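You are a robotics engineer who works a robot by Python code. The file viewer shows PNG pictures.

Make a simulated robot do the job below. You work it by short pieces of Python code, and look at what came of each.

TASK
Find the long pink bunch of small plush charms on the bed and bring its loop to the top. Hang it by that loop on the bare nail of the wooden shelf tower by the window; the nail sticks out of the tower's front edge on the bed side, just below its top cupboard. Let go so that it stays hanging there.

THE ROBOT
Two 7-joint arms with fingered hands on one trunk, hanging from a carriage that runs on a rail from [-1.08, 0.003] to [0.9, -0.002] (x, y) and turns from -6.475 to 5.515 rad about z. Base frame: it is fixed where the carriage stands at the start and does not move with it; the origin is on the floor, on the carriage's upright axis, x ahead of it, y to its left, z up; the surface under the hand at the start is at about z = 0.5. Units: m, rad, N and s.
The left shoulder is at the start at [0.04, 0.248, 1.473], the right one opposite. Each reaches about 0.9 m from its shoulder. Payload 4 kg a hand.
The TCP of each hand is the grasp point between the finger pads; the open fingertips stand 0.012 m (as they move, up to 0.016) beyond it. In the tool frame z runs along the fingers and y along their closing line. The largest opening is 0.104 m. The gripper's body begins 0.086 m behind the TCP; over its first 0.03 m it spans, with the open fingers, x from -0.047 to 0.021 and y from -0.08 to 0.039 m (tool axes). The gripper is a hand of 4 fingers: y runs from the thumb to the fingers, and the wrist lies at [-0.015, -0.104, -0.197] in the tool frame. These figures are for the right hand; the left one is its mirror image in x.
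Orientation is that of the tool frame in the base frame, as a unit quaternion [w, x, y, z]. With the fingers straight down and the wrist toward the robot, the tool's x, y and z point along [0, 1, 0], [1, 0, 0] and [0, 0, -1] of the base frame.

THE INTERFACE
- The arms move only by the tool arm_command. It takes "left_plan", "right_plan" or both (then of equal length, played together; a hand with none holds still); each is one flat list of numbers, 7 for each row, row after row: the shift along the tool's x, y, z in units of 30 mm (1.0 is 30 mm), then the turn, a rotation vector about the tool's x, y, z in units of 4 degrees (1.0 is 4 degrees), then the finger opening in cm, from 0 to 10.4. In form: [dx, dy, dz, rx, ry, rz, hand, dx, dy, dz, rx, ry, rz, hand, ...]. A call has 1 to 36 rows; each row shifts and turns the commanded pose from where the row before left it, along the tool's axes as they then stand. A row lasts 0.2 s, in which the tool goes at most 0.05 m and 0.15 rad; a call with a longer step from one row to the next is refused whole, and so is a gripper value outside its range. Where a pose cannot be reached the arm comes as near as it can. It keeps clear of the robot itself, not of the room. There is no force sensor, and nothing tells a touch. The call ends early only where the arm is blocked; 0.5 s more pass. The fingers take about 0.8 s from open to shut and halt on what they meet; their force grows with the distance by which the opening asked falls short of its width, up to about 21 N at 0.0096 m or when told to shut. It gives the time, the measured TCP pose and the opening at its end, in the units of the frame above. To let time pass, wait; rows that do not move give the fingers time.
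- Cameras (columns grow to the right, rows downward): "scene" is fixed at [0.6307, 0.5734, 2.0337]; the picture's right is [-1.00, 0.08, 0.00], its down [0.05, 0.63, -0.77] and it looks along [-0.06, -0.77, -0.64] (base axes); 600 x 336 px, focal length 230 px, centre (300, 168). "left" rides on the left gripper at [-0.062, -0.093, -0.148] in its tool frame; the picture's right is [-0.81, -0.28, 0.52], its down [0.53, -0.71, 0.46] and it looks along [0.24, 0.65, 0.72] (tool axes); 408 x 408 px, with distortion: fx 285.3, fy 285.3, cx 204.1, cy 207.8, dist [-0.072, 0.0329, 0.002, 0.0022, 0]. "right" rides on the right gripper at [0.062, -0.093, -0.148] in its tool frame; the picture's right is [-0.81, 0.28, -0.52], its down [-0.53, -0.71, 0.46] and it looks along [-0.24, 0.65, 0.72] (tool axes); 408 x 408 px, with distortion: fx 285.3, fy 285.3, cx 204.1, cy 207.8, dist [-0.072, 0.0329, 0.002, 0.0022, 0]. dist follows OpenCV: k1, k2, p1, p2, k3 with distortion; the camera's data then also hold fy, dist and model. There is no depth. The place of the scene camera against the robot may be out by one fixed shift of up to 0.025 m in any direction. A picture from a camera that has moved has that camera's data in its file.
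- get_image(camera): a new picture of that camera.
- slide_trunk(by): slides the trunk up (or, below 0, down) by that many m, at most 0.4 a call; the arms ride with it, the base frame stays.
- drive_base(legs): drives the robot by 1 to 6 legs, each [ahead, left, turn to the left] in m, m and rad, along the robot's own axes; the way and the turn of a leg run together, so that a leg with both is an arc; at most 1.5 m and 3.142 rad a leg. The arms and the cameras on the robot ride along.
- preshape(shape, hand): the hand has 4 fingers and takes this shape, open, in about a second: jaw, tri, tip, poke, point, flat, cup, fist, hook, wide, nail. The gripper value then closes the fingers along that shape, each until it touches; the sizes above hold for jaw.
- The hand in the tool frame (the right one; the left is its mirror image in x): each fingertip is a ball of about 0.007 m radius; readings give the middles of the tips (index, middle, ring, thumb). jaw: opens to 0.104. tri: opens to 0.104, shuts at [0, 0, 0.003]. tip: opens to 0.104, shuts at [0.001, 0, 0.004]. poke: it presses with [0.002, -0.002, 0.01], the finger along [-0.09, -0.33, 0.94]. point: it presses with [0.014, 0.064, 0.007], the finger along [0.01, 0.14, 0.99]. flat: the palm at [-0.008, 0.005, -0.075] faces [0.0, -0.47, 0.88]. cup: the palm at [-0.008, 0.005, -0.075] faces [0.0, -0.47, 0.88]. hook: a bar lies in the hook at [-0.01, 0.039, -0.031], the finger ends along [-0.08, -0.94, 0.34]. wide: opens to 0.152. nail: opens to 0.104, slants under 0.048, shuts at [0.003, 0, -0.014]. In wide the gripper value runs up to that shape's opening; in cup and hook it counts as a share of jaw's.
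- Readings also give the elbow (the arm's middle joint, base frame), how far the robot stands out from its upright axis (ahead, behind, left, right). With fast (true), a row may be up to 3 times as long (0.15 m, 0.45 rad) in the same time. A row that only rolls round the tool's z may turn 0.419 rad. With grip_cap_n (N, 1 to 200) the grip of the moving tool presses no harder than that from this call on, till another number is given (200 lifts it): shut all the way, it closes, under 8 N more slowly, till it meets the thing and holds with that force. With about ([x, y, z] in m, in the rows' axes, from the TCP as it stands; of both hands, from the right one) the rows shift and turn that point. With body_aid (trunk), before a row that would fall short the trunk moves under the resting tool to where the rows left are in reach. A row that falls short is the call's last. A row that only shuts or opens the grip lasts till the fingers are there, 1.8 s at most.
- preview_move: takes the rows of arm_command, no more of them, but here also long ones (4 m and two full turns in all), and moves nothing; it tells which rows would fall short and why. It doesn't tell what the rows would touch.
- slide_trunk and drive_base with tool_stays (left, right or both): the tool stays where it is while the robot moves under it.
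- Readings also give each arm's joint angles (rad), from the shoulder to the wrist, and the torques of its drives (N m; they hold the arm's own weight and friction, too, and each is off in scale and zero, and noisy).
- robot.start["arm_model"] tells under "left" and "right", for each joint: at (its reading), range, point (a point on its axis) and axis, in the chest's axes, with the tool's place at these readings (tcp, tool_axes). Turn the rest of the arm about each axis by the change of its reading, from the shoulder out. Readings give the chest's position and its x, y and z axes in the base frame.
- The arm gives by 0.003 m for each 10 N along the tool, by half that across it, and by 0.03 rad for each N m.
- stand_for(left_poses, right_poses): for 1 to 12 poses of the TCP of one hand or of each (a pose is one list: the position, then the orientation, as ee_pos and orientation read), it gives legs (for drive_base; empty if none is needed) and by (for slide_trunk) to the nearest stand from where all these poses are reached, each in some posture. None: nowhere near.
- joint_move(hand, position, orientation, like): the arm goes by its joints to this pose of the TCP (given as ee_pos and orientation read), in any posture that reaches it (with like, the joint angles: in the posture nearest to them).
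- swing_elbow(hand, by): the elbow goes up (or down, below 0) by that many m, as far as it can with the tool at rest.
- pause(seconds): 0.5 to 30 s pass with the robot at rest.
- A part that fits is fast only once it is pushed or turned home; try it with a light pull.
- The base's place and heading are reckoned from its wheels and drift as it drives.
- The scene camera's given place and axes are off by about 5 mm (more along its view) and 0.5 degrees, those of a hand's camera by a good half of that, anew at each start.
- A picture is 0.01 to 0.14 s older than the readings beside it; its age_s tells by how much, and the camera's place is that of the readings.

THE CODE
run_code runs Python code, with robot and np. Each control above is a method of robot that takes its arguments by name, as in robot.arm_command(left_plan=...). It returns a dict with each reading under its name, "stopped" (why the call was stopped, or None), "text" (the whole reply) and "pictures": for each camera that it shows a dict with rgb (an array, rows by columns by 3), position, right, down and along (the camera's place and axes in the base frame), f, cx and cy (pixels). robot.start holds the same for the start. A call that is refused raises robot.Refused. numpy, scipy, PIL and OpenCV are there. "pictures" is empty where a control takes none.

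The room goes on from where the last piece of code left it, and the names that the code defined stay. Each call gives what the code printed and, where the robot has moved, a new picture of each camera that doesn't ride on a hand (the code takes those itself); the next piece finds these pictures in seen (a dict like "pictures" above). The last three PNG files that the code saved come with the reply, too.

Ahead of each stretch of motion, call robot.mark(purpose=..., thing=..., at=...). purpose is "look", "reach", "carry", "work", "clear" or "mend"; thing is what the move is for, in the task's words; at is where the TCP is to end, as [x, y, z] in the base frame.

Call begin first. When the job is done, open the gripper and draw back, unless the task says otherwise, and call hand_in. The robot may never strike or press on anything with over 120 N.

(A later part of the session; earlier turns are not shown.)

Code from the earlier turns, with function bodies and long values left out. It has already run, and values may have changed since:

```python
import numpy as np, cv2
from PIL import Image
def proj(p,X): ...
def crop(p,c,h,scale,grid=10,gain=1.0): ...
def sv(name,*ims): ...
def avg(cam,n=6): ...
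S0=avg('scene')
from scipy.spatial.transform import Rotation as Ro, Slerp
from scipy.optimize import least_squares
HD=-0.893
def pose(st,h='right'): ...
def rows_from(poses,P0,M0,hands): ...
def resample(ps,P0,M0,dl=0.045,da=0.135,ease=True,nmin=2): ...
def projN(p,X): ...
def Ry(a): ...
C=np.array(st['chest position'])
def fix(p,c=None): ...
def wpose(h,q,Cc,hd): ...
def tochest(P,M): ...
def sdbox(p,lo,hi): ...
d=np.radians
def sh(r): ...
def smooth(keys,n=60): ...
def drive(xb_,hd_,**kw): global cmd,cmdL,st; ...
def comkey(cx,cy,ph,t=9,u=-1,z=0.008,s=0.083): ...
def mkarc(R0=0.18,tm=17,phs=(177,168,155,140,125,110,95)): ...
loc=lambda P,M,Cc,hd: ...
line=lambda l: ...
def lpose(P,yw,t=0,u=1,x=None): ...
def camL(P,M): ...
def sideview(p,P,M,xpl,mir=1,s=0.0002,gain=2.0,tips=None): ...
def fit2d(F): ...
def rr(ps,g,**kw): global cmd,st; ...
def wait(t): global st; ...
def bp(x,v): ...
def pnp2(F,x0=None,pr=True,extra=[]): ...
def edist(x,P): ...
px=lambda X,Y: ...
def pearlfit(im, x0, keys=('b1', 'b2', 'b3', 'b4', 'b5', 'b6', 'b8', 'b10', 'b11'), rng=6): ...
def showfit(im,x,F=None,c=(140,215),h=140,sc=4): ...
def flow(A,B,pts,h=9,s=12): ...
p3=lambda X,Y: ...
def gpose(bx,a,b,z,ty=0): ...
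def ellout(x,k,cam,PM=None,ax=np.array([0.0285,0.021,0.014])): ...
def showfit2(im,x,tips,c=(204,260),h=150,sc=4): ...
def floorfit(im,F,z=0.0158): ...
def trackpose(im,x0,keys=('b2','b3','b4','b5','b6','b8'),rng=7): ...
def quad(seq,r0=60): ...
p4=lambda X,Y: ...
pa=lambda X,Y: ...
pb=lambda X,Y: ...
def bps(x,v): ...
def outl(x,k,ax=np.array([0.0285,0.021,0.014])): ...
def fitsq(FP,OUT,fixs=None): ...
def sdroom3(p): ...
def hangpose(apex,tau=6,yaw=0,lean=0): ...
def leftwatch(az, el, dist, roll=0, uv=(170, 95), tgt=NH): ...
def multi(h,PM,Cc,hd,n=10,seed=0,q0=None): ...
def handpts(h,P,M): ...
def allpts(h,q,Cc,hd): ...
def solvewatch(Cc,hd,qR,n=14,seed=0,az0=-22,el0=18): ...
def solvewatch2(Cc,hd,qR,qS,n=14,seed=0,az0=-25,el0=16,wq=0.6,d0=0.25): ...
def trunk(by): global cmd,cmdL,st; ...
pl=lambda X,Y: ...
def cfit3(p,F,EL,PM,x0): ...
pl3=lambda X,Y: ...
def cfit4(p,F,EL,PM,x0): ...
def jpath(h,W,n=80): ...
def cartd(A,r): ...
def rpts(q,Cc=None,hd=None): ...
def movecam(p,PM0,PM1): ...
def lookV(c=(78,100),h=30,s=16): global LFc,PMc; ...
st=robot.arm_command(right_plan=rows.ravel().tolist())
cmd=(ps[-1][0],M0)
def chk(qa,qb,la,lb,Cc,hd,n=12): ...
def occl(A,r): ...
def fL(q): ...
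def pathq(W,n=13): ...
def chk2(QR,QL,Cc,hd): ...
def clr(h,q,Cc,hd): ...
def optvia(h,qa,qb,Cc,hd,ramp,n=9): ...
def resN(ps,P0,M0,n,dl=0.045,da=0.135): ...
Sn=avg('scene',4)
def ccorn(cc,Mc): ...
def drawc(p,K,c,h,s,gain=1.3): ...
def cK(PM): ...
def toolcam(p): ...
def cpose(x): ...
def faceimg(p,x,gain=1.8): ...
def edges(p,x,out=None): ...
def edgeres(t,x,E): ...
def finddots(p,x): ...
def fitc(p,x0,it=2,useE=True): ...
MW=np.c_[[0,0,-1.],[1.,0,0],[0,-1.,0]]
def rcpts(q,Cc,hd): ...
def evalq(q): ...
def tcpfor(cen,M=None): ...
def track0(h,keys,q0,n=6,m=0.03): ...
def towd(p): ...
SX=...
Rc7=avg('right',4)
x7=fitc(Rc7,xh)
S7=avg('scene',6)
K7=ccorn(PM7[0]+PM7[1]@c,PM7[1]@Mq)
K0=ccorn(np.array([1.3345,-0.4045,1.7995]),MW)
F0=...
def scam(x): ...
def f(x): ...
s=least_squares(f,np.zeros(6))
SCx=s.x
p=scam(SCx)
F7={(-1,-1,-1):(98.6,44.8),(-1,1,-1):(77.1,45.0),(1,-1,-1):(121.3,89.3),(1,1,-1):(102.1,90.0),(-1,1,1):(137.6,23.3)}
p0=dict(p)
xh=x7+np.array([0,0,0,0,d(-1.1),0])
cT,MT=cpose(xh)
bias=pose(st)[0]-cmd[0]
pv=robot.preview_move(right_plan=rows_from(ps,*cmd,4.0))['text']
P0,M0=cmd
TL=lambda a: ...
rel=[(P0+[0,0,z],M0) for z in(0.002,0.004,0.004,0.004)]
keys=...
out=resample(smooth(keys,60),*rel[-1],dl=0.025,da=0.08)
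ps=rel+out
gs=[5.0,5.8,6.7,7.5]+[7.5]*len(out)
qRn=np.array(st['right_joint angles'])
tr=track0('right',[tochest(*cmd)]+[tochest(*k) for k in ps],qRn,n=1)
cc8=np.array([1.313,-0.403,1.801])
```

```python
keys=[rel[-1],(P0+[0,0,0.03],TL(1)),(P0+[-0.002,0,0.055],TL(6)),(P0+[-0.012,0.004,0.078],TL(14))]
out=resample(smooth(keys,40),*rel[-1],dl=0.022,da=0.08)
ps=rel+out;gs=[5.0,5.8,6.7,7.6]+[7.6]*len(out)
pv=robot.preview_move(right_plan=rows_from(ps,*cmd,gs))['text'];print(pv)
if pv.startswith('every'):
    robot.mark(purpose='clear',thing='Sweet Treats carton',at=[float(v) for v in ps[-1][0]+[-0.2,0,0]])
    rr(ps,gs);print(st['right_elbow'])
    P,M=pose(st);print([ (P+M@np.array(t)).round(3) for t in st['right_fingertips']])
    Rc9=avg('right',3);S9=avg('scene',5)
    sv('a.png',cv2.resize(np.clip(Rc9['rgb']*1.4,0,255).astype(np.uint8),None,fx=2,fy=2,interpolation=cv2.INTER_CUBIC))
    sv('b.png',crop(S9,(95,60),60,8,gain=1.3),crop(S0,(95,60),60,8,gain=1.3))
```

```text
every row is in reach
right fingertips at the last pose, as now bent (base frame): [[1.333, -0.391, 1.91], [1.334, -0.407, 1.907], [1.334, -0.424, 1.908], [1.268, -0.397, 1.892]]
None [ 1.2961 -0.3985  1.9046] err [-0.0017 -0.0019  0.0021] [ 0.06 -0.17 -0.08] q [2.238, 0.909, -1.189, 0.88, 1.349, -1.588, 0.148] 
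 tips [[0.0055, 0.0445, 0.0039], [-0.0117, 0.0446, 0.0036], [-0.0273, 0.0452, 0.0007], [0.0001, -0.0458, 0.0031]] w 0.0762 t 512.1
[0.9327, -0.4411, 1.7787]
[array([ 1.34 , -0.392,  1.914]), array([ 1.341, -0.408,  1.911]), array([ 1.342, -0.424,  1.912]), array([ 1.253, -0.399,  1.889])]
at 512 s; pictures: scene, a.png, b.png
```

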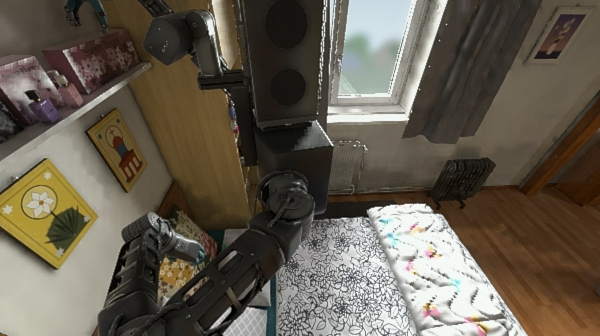

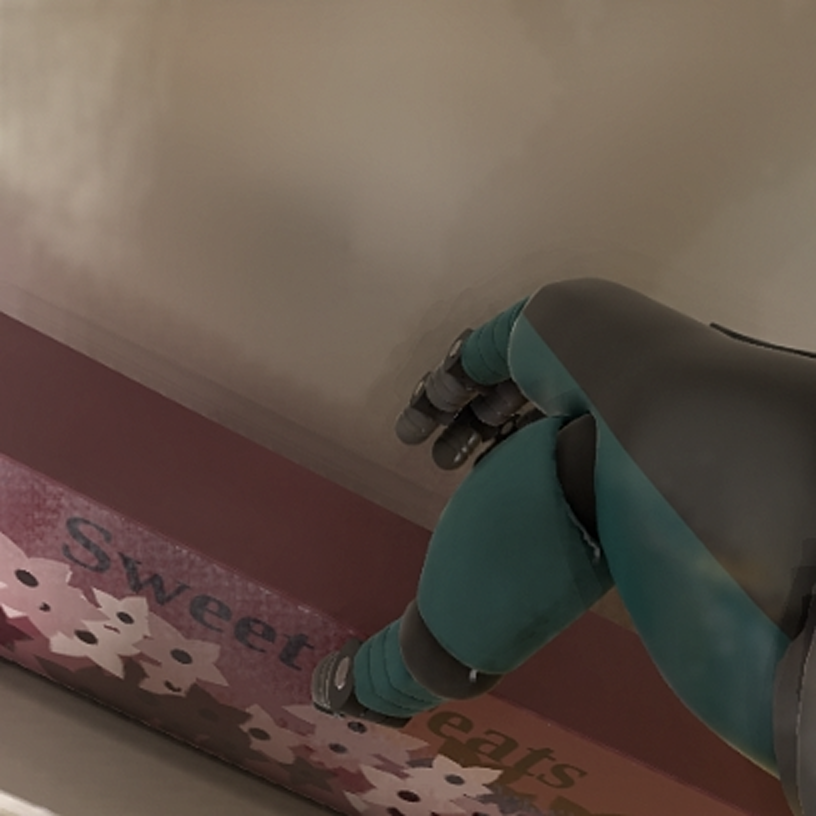

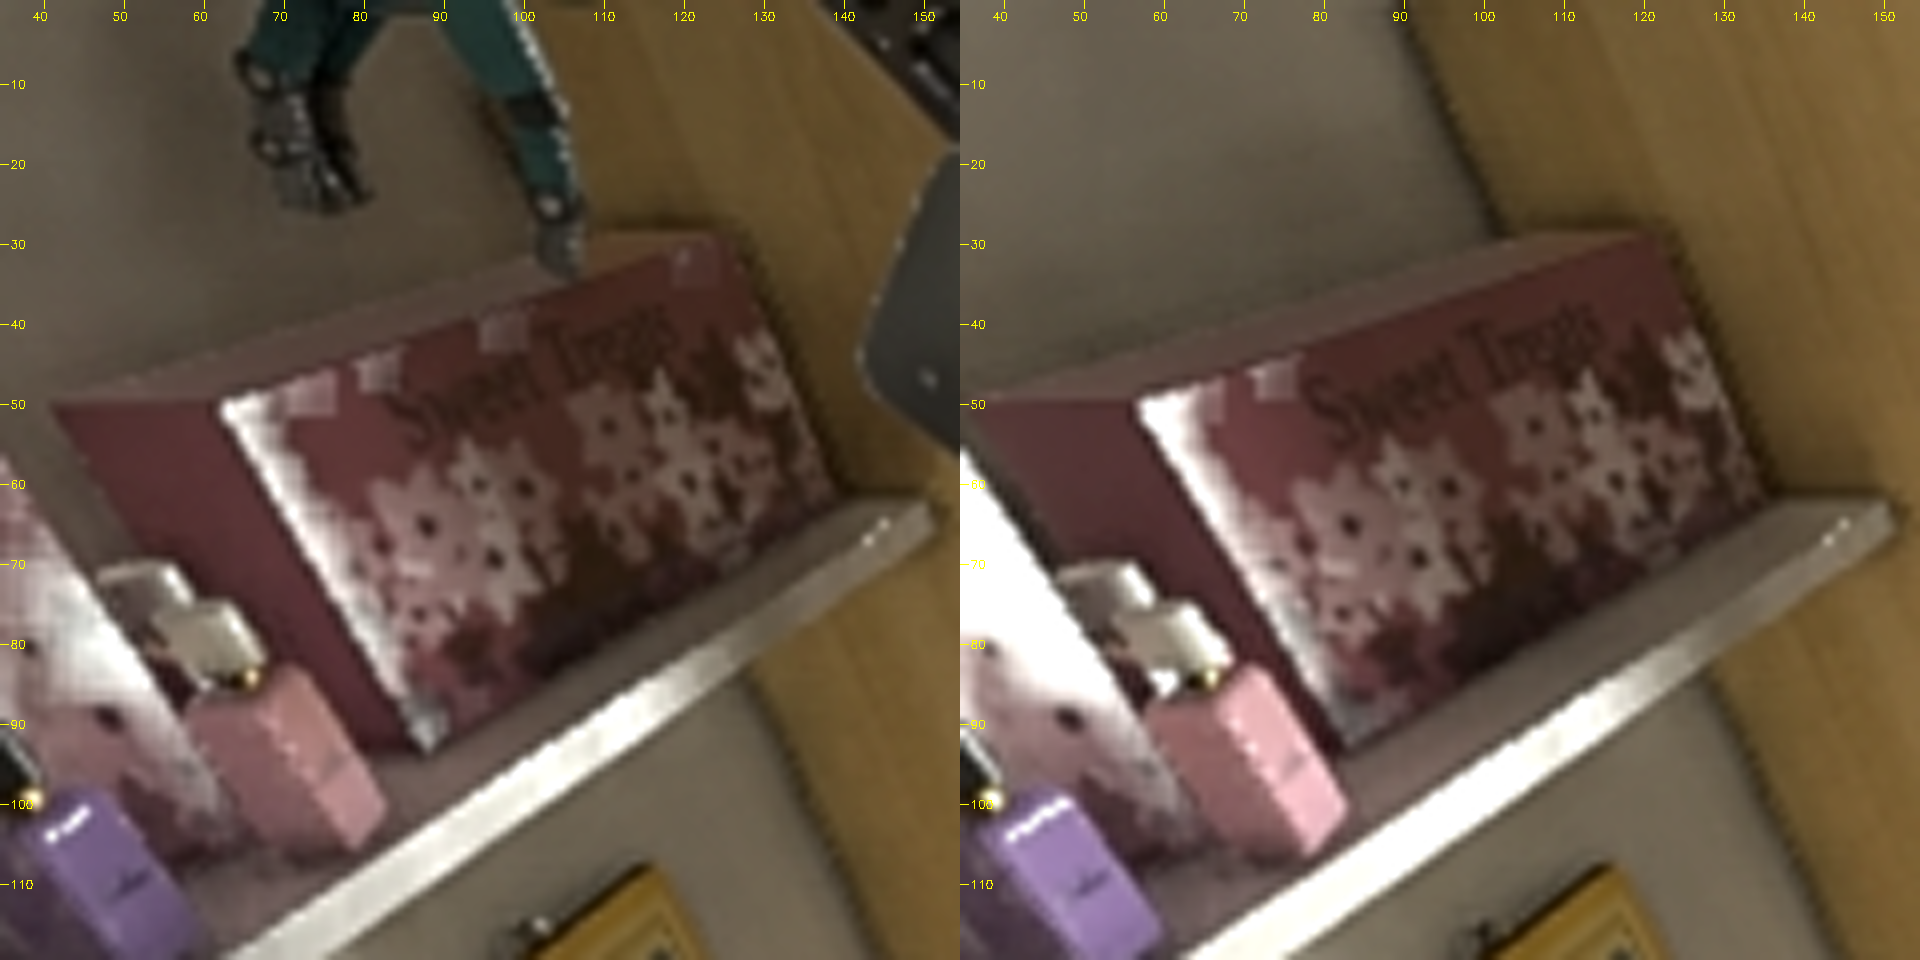

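```python
robot.mark(purpose='clear',thing='shelf and hung bunch',at=[float(v) for v in pose(st)[0]+[-0.3,0,0]])
drive(0.335,st['robot x, y, heading'][2])
SE=avg('scene',8);RE=avg('right',4);LE=avg('left',4)
sv('a.png',crop(SE,(232,108),40,10,gain=1.3),crop(Sn,(232,108),40,10,gain=1.3))
Image.fromarray(np.vstack([cv2.resize(S0['rgb'],None,fx=2,fy=2,interpolation=cv2.INTER_CUBIC),cv2.resize(SE['rgb'],None,fx=2,fy=2,interpolation=cv2.INTER_CUBIC)])).save('b.png')
sv('c.png',cv2.resize(np.clip(RE['rgb']*1.3,0,255).astype(np.uint8),None,fx=1.8,fy=1.8),cv2.resize(LE['rgb'],None,fx=1.8,fy=1.8))
print(pose(st)[0],pose(st,'left')[0],st['right_width'],st['left_width'])
```

```text
drive None [0.3364, -0.0009, 0.184] [ 0.3333 -0.0016  1.6318] [ 0.0011 -0.0008 -0.0005] 514.3
[ 0.9947 -0.3974  1.9039] [0.6791 0.1659 1.3207] 0.0762 0.0385
at 514 s; pictures: scene, a.png, b.png, c.png
```

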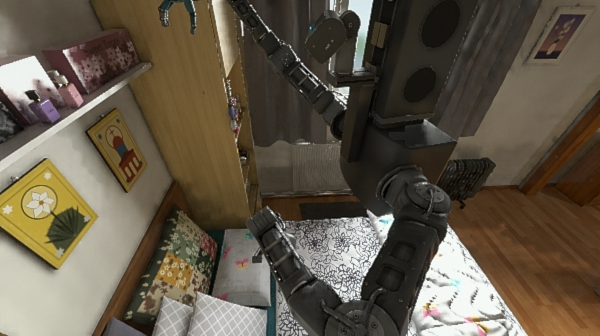

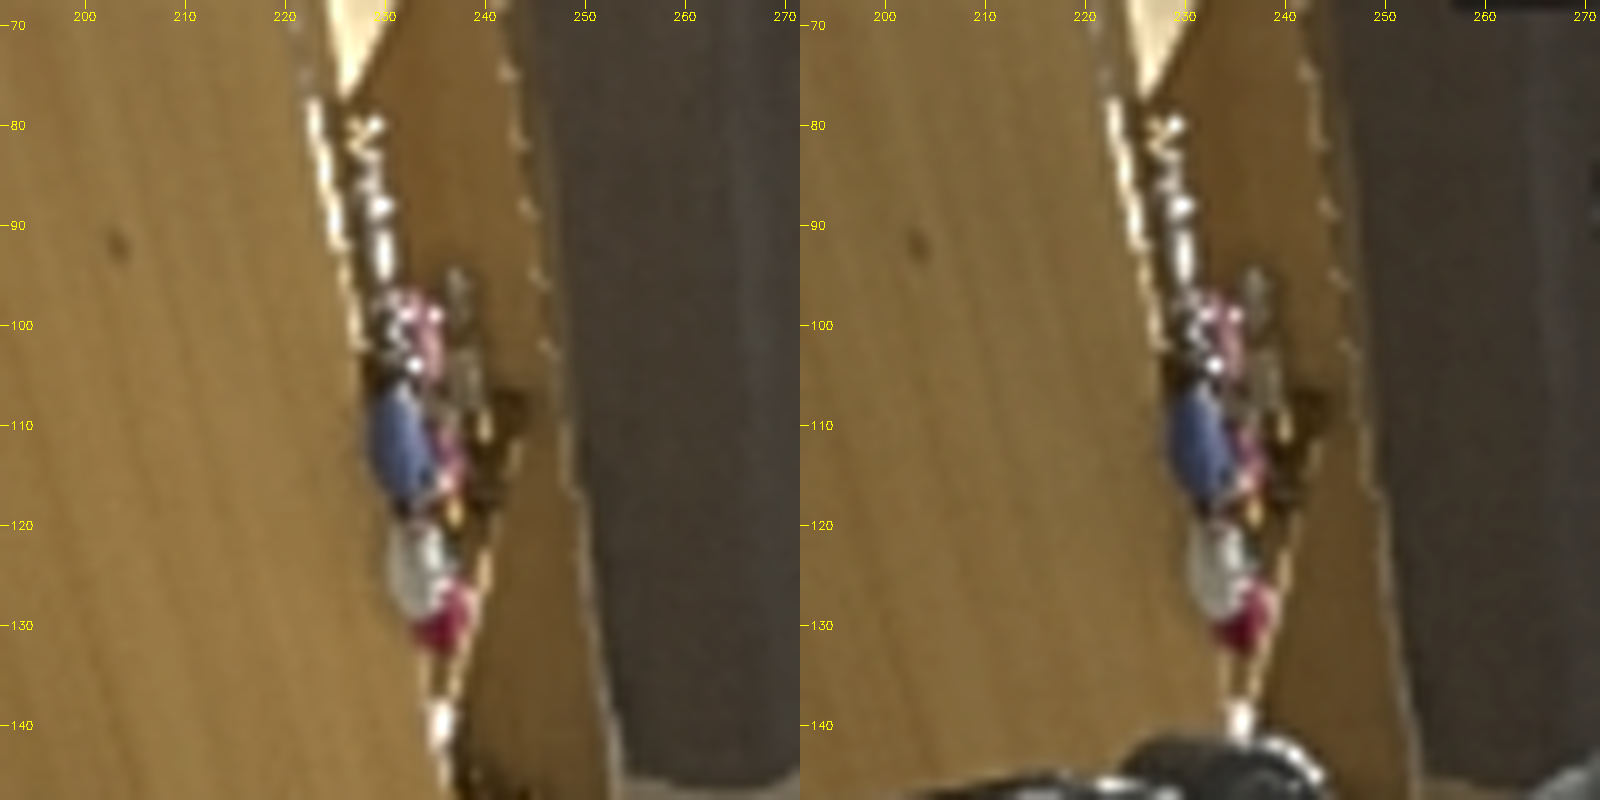

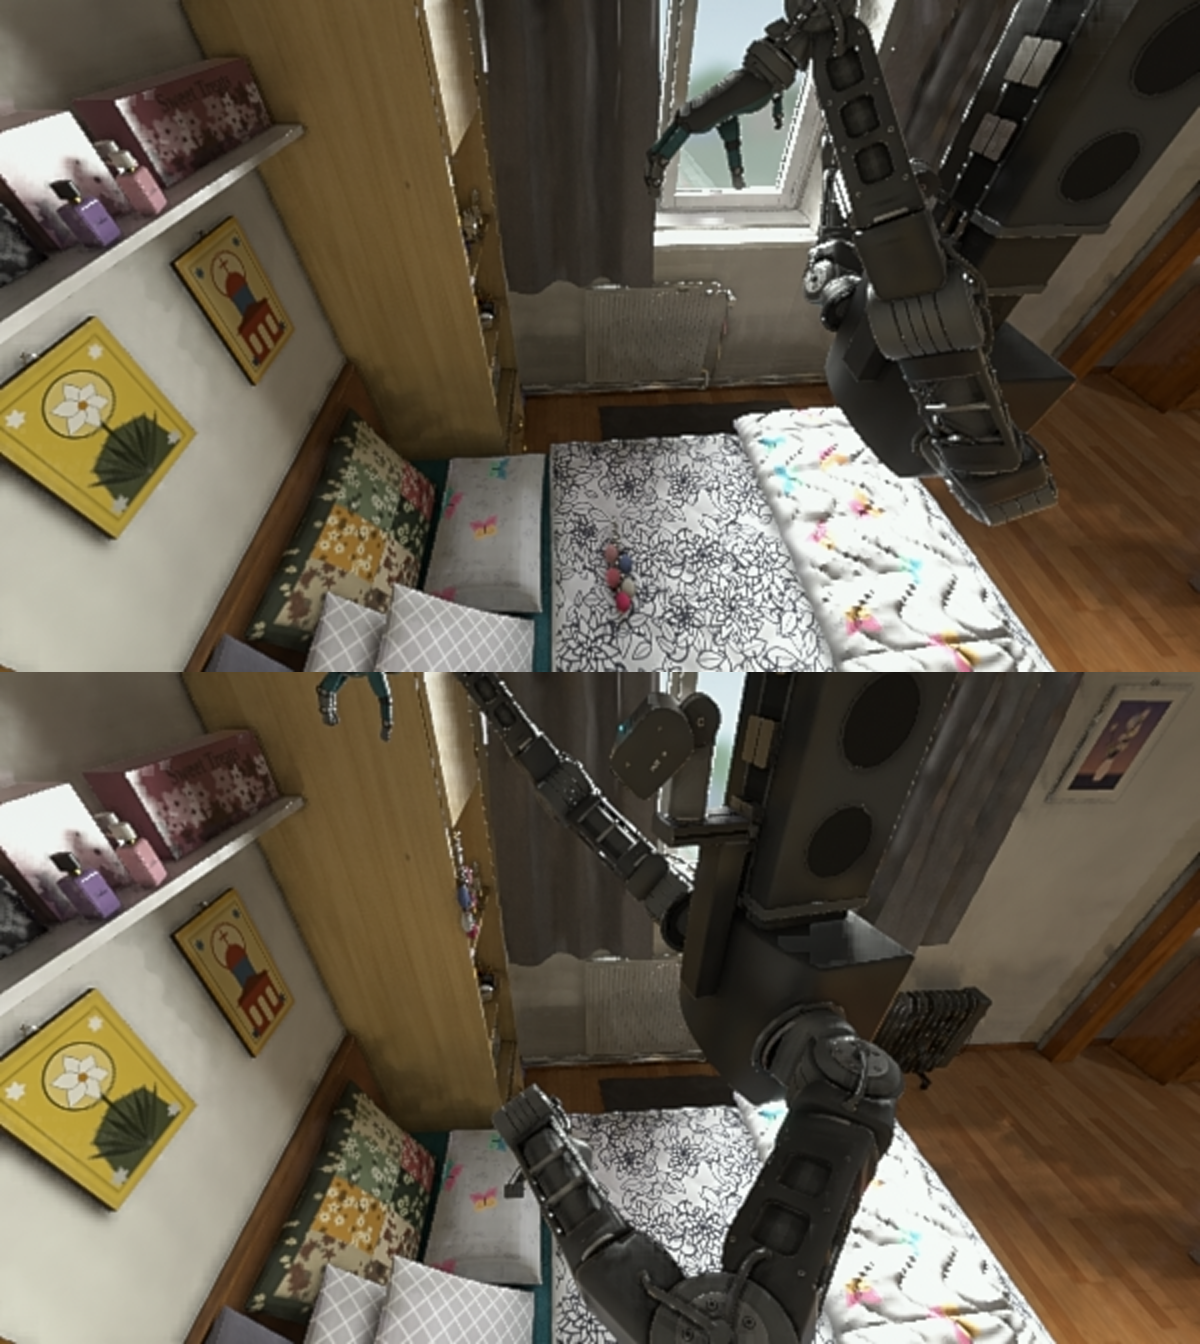

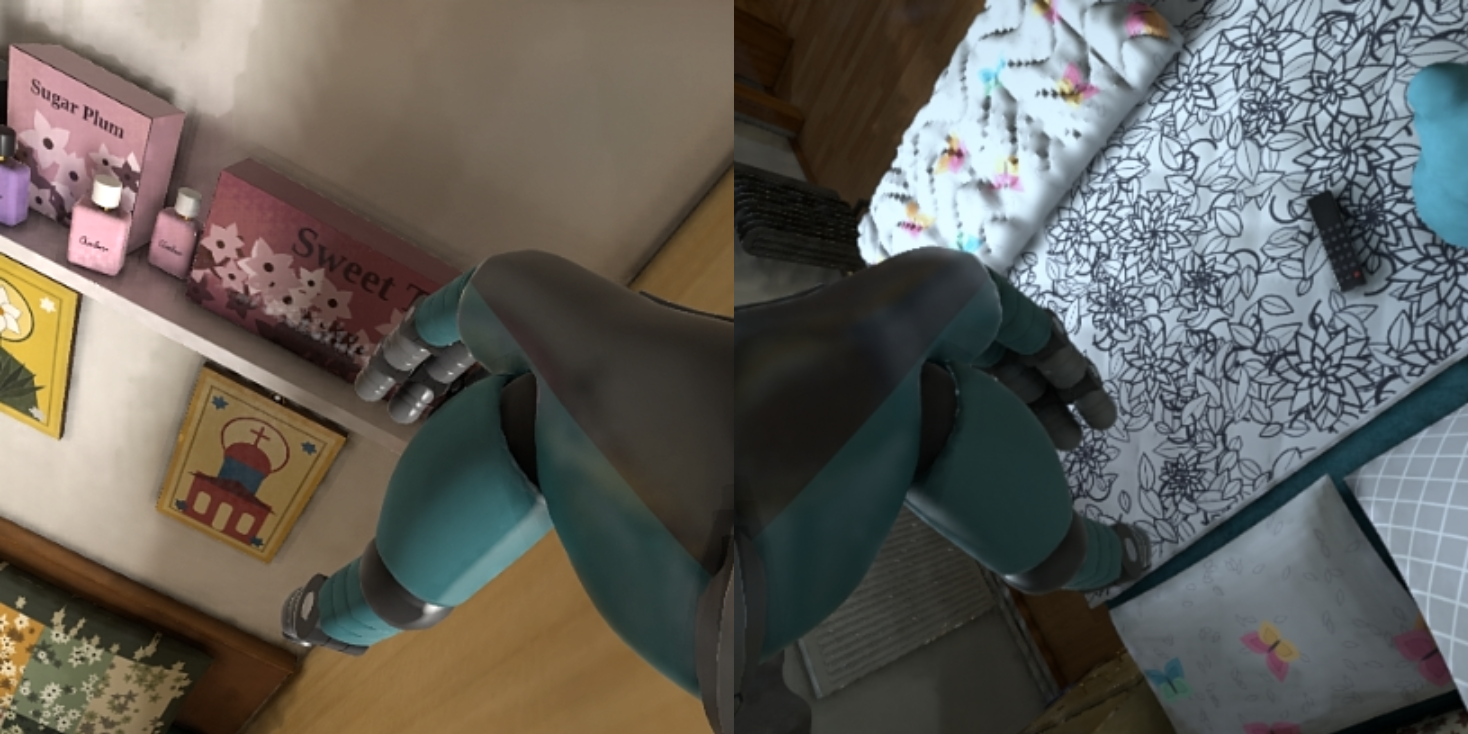

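Request:
hand_in()

```text
Handed in.
```

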